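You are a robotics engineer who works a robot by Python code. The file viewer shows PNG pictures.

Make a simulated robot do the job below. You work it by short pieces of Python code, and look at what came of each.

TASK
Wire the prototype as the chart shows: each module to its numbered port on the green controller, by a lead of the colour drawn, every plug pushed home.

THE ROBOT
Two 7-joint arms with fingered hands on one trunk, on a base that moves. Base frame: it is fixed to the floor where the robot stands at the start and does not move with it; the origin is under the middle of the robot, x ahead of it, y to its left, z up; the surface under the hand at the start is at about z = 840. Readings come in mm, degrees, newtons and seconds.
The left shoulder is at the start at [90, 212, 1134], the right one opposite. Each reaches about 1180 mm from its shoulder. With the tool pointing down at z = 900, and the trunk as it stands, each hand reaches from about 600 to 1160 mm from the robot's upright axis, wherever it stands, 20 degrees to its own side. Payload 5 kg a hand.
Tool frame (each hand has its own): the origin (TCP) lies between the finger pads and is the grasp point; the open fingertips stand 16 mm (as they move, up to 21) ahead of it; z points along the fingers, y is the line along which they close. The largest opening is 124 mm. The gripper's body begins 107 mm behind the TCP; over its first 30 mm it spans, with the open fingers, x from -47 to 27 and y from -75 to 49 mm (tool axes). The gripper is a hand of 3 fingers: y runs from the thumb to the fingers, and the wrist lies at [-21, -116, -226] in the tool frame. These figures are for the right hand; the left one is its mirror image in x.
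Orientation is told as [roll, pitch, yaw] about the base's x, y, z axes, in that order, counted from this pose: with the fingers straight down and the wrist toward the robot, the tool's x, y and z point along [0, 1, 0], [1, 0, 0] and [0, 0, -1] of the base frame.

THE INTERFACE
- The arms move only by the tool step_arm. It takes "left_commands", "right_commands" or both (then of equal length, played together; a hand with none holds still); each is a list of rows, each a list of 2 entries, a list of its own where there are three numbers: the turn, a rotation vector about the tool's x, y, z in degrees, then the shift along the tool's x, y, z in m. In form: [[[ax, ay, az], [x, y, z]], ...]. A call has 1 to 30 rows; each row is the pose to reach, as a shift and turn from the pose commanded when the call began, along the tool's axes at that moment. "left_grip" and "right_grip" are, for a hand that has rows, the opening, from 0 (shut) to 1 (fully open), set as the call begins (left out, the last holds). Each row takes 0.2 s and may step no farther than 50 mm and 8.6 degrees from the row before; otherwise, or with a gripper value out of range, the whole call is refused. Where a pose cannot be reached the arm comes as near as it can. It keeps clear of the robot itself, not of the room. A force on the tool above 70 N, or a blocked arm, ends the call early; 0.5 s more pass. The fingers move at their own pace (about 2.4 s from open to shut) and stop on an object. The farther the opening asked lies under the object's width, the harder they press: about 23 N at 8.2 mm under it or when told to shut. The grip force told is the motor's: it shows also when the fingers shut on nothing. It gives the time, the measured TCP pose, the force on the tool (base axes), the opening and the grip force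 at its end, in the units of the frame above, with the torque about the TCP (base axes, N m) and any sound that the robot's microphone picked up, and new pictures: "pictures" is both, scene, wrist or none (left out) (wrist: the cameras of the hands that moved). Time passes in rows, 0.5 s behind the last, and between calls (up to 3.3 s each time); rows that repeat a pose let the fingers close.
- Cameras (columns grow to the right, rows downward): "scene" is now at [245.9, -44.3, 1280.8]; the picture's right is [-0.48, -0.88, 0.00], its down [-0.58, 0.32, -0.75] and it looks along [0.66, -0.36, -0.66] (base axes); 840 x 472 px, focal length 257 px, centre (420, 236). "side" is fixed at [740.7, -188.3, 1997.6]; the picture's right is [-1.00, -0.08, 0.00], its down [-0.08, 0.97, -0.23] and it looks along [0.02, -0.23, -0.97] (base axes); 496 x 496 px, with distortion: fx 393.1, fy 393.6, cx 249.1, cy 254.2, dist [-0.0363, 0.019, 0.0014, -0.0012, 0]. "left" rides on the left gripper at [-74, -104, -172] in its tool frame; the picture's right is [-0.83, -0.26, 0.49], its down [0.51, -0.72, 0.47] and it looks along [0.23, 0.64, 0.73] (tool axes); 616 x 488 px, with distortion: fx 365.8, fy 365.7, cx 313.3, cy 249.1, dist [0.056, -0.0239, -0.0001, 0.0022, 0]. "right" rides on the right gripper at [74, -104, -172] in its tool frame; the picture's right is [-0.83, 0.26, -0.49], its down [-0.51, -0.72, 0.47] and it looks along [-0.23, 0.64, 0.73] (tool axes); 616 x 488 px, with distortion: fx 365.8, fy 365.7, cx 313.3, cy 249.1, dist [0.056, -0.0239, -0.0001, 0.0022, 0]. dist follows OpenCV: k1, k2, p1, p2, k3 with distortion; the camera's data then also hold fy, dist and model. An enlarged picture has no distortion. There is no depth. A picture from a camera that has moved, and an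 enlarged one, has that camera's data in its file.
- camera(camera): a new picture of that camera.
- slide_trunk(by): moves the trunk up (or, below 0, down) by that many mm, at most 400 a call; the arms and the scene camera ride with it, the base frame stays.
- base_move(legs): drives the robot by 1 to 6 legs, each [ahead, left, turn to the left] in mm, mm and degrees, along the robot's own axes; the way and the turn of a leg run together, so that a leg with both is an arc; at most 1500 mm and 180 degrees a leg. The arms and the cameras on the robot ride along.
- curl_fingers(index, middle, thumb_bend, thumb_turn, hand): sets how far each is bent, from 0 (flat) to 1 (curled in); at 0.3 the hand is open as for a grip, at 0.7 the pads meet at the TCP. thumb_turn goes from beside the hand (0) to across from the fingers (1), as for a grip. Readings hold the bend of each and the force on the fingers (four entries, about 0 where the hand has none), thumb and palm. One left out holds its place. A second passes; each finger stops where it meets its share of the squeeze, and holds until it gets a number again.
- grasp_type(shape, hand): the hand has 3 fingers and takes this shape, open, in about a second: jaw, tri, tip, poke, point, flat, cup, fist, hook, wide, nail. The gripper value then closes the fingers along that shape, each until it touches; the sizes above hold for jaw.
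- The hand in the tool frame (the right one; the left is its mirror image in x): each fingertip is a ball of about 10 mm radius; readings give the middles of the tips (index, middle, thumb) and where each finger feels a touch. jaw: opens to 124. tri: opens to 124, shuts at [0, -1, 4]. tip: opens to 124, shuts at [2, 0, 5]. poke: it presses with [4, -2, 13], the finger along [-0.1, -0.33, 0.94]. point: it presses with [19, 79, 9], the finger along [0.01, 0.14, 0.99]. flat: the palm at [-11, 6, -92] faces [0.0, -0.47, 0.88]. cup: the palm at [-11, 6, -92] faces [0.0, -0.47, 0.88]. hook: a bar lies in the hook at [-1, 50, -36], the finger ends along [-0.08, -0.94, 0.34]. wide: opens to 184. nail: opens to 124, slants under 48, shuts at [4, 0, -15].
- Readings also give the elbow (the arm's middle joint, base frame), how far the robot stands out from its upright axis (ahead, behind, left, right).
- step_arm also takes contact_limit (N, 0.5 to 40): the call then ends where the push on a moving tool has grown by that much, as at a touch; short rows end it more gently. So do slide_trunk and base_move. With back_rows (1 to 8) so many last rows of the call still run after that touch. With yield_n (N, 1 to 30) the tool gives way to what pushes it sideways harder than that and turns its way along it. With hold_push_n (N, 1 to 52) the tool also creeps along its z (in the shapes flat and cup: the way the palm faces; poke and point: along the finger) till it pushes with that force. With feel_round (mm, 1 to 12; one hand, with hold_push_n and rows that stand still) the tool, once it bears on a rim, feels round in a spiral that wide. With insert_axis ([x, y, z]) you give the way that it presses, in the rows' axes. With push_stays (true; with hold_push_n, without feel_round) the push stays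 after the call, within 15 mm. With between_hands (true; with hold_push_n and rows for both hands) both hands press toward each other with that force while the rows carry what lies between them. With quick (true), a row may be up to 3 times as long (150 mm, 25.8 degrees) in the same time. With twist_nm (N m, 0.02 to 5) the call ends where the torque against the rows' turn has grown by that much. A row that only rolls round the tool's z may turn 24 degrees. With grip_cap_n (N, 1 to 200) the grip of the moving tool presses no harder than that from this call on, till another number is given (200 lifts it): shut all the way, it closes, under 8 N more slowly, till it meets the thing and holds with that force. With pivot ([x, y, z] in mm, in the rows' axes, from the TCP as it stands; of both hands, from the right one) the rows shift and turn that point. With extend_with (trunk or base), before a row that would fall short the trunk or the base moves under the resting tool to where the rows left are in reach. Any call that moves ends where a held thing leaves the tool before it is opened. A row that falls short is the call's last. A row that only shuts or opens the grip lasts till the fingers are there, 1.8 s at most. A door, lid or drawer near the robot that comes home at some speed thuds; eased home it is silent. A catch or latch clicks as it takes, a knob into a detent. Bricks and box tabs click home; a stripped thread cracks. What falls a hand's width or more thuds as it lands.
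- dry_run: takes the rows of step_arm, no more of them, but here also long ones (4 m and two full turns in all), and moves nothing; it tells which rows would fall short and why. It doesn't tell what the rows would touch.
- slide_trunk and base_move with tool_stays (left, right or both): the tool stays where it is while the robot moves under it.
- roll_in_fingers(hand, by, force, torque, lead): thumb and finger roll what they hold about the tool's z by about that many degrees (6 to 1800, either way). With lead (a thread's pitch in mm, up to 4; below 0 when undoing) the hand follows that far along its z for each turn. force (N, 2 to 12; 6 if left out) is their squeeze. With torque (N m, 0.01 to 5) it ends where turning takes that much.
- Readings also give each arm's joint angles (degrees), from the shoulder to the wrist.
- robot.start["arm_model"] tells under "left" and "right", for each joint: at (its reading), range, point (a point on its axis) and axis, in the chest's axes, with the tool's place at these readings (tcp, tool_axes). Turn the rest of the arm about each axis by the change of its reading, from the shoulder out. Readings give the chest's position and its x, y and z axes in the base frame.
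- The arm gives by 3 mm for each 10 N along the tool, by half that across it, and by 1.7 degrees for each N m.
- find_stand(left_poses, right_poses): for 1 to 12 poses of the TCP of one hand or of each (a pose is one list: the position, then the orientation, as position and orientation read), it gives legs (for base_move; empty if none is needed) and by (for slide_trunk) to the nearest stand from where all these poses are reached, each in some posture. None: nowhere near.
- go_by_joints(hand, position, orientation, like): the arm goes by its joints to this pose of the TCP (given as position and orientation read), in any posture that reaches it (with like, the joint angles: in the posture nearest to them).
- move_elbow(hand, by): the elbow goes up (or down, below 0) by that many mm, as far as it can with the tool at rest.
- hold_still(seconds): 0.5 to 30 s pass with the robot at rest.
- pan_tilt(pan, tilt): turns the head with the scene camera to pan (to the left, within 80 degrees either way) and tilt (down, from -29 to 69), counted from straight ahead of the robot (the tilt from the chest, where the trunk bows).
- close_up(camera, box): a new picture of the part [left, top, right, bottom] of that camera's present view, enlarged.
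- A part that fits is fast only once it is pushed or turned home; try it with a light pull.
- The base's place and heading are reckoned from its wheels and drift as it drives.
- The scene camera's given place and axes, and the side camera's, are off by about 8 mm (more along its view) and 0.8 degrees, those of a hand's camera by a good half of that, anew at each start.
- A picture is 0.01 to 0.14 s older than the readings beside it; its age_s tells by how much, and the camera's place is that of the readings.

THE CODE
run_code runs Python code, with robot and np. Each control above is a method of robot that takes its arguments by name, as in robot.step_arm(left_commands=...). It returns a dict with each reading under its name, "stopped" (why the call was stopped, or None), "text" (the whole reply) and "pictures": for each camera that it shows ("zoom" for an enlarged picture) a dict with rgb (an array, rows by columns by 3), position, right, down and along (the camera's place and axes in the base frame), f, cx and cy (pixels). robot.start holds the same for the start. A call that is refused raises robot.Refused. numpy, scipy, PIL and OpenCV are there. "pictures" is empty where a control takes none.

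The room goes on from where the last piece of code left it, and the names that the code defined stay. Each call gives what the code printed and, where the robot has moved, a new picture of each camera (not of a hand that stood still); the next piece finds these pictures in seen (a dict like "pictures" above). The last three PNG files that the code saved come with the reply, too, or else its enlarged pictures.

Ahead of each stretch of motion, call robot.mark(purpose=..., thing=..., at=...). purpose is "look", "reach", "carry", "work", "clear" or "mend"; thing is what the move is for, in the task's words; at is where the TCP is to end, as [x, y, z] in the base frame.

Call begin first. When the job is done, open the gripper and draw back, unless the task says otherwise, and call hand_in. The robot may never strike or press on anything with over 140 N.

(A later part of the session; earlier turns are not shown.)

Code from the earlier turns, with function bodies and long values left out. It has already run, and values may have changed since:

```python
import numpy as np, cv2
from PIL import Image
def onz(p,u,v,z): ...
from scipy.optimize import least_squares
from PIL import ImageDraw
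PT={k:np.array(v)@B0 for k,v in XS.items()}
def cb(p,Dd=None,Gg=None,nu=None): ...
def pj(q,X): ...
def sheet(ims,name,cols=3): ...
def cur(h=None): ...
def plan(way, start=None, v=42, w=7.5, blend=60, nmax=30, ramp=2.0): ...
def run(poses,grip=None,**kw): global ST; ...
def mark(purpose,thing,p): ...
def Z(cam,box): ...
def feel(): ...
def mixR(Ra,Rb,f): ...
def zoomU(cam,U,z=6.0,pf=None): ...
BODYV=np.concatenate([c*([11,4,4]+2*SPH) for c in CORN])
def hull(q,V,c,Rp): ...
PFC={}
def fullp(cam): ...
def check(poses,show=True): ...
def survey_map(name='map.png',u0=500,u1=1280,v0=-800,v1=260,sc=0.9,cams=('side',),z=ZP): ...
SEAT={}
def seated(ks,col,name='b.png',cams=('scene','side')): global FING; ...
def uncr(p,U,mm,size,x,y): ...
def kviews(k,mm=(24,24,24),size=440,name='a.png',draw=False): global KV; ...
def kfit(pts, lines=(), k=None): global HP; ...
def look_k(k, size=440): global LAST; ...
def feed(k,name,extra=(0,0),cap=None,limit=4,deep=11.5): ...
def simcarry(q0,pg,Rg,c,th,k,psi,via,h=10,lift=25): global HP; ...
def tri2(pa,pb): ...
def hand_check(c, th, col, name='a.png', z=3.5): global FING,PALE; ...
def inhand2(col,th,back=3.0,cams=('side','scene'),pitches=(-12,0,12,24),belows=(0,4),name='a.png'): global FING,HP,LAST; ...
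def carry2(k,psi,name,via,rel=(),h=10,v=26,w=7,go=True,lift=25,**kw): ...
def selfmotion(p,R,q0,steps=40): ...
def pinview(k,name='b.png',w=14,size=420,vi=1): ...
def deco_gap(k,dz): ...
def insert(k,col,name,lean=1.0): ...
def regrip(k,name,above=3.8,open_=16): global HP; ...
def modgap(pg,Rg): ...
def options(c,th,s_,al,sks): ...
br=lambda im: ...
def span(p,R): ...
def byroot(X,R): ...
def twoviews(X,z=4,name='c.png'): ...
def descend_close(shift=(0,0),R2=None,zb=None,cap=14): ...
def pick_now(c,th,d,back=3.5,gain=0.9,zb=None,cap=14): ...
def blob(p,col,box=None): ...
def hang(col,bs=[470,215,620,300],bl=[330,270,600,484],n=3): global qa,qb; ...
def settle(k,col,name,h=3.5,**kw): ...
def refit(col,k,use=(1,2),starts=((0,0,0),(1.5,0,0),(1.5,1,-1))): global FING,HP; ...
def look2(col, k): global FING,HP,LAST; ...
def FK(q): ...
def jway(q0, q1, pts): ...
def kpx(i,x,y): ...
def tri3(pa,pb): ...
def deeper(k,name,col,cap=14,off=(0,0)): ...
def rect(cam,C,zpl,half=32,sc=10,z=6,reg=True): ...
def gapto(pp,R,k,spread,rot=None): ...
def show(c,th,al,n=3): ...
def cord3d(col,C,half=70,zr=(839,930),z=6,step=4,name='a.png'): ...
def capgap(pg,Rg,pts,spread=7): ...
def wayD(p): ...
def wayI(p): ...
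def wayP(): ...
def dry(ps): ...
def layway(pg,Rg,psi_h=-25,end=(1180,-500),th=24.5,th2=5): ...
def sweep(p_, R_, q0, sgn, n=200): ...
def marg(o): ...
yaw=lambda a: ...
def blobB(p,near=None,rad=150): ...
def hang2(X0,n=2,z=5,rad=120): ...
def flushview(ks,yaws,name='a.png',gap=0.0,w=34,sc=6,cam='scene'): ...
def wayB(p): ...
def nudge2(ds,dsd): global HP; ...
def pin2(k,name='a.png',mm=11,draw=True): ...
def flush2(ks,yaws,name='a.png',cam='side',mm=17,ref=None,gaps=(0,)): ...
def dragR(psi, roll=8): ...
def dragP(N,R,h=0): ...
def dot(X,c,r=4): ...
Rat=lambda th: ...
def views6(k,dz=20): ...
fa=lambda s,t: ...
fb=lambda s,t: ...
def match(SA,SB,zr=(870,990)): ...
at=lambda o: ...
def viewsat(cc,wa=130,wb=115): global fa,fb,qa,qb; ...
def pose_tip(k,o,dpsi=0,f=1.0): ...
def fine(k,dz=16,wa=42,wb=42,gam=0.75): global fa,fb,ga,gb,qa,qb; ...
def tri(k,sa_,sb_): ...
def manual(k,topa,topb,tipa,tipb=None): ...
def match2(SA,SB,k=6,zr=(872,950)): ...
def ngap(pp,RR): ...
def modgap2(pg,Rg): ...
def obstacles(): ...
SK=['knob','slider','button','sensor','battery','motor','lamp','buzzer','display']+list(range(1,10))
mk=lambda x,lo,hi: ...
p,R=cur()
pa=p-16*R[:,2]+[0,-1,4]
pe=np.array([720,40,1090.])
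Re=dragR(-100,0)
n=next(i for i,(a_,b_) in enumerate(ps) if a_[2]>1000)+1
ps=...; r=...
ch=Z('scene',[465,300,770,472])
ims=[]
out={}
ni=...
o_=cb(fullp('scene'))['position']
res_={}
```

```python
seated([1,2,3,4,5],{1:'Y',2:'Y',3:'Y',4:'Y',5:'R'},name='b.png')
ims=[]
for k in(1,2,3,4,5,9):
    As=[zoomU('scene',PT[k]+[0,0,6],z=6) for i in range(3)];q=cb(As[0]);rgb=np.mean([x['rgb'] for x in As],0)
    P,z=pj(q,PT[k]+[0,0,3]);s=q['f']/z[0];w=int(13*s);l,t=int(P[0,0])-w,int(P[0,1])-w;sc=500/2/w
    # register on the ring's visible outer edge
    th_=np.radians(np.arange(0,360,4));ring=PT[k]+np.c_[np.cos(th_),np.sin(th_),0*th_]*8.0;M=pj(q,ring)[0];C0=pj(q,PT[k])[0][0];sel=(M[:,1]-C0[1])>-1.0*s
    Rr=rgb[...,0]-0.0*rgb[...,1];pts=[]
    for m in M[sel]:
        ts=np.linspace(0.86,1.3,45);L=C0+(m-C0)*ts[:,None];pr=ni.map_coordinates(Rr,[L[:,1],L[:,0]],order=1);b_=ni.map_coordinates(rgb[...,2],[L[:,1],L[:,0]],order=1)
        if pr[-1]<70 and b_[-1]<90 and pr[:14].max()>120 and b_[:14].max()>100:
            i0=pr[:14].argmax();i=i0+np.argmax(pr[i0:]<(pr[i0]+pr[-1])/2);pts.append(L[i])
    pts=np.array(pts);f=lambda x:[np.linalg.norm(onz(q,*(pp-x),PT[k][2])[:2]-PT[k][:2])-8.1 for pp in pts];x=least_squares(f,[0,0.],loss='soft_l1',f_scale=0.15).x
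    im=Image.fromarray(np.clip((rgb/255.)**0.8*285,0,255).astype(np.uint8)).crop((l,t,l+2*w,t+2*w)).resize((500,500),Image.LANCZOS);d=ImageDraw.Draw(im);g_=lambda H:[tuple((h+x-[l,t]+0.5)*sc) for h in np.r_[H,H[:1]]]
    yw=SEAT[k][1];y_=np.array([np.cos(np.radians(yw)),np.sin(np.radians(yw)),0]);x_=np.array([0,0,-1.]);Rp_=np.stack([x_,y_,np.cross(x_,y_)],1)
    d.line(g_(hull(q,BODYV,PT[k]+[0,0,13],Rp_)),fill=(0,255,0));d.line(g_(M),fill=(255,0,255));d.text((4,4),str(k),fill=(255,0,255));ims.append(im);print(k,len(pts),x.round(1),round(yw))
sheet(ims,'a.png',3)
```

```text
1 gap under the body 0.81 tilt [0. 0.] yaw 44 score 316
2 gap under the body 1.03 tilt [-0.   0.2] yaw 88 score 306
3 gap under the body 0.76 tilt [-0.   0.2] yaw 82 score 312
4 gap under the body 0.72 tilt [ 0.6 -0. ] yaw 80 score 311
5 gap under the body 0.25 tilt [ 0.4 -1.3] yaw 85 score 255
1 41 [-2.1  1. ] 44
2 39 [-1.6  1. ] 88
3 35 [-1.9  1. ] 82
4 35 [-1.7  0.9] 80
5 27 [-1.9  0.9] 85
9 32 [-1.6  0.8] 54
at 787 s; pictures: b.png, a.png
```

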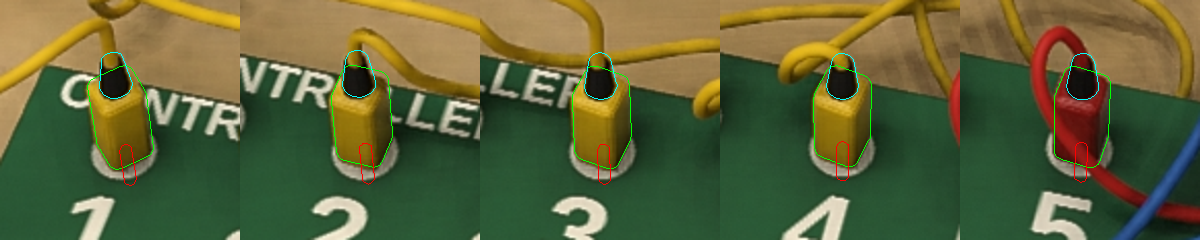

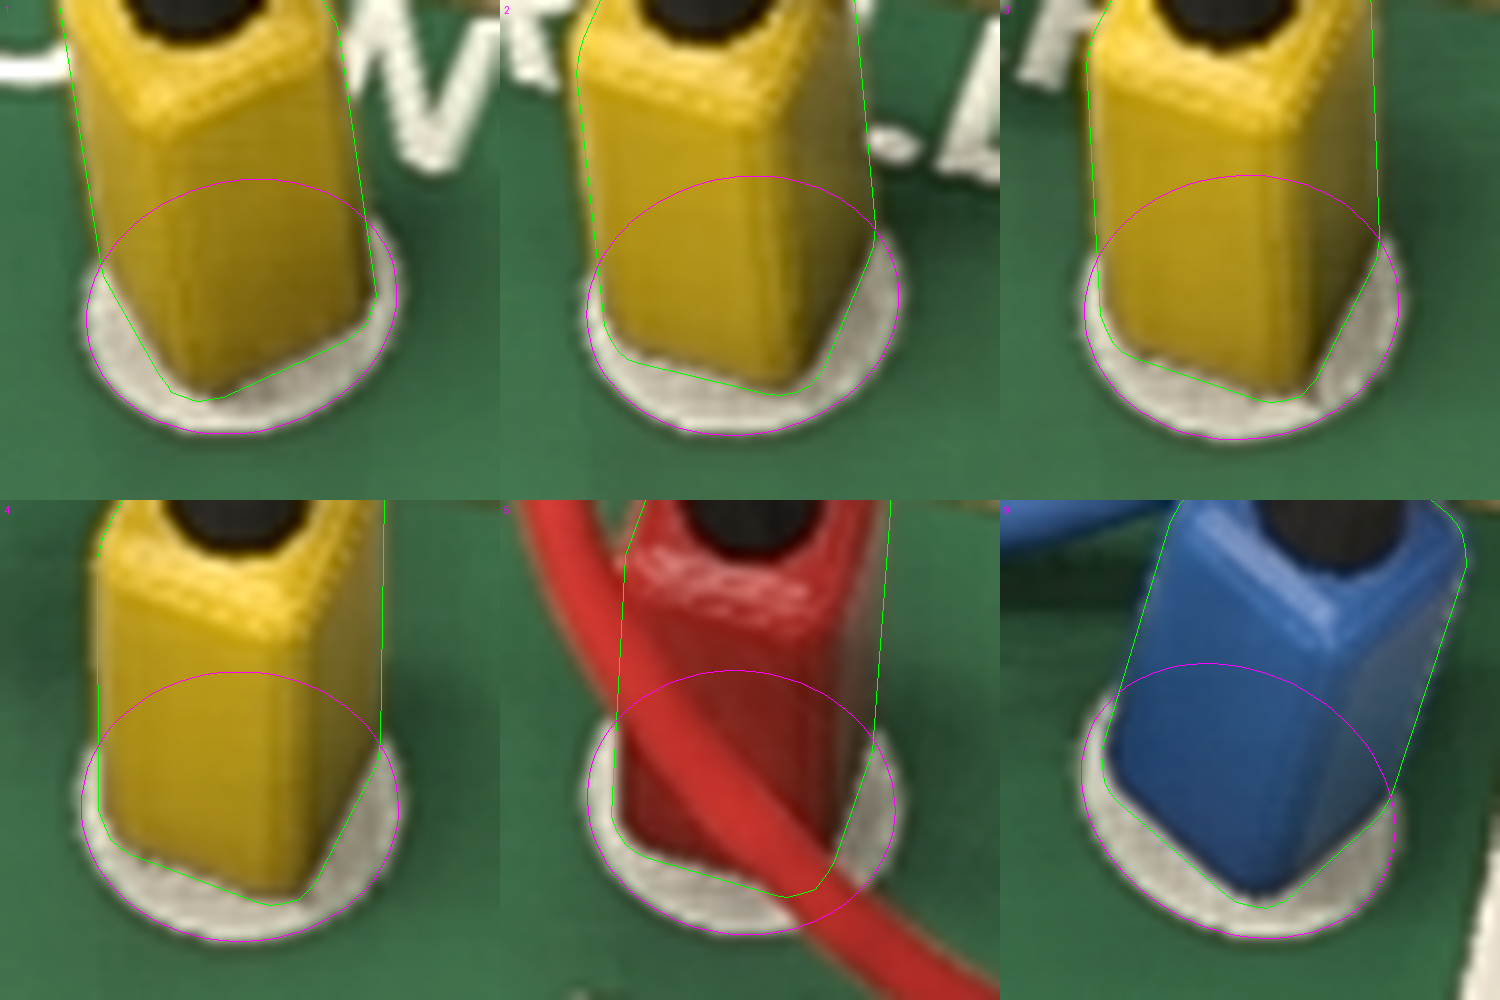

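Request:
hand_in()

```text
Handed in.
```

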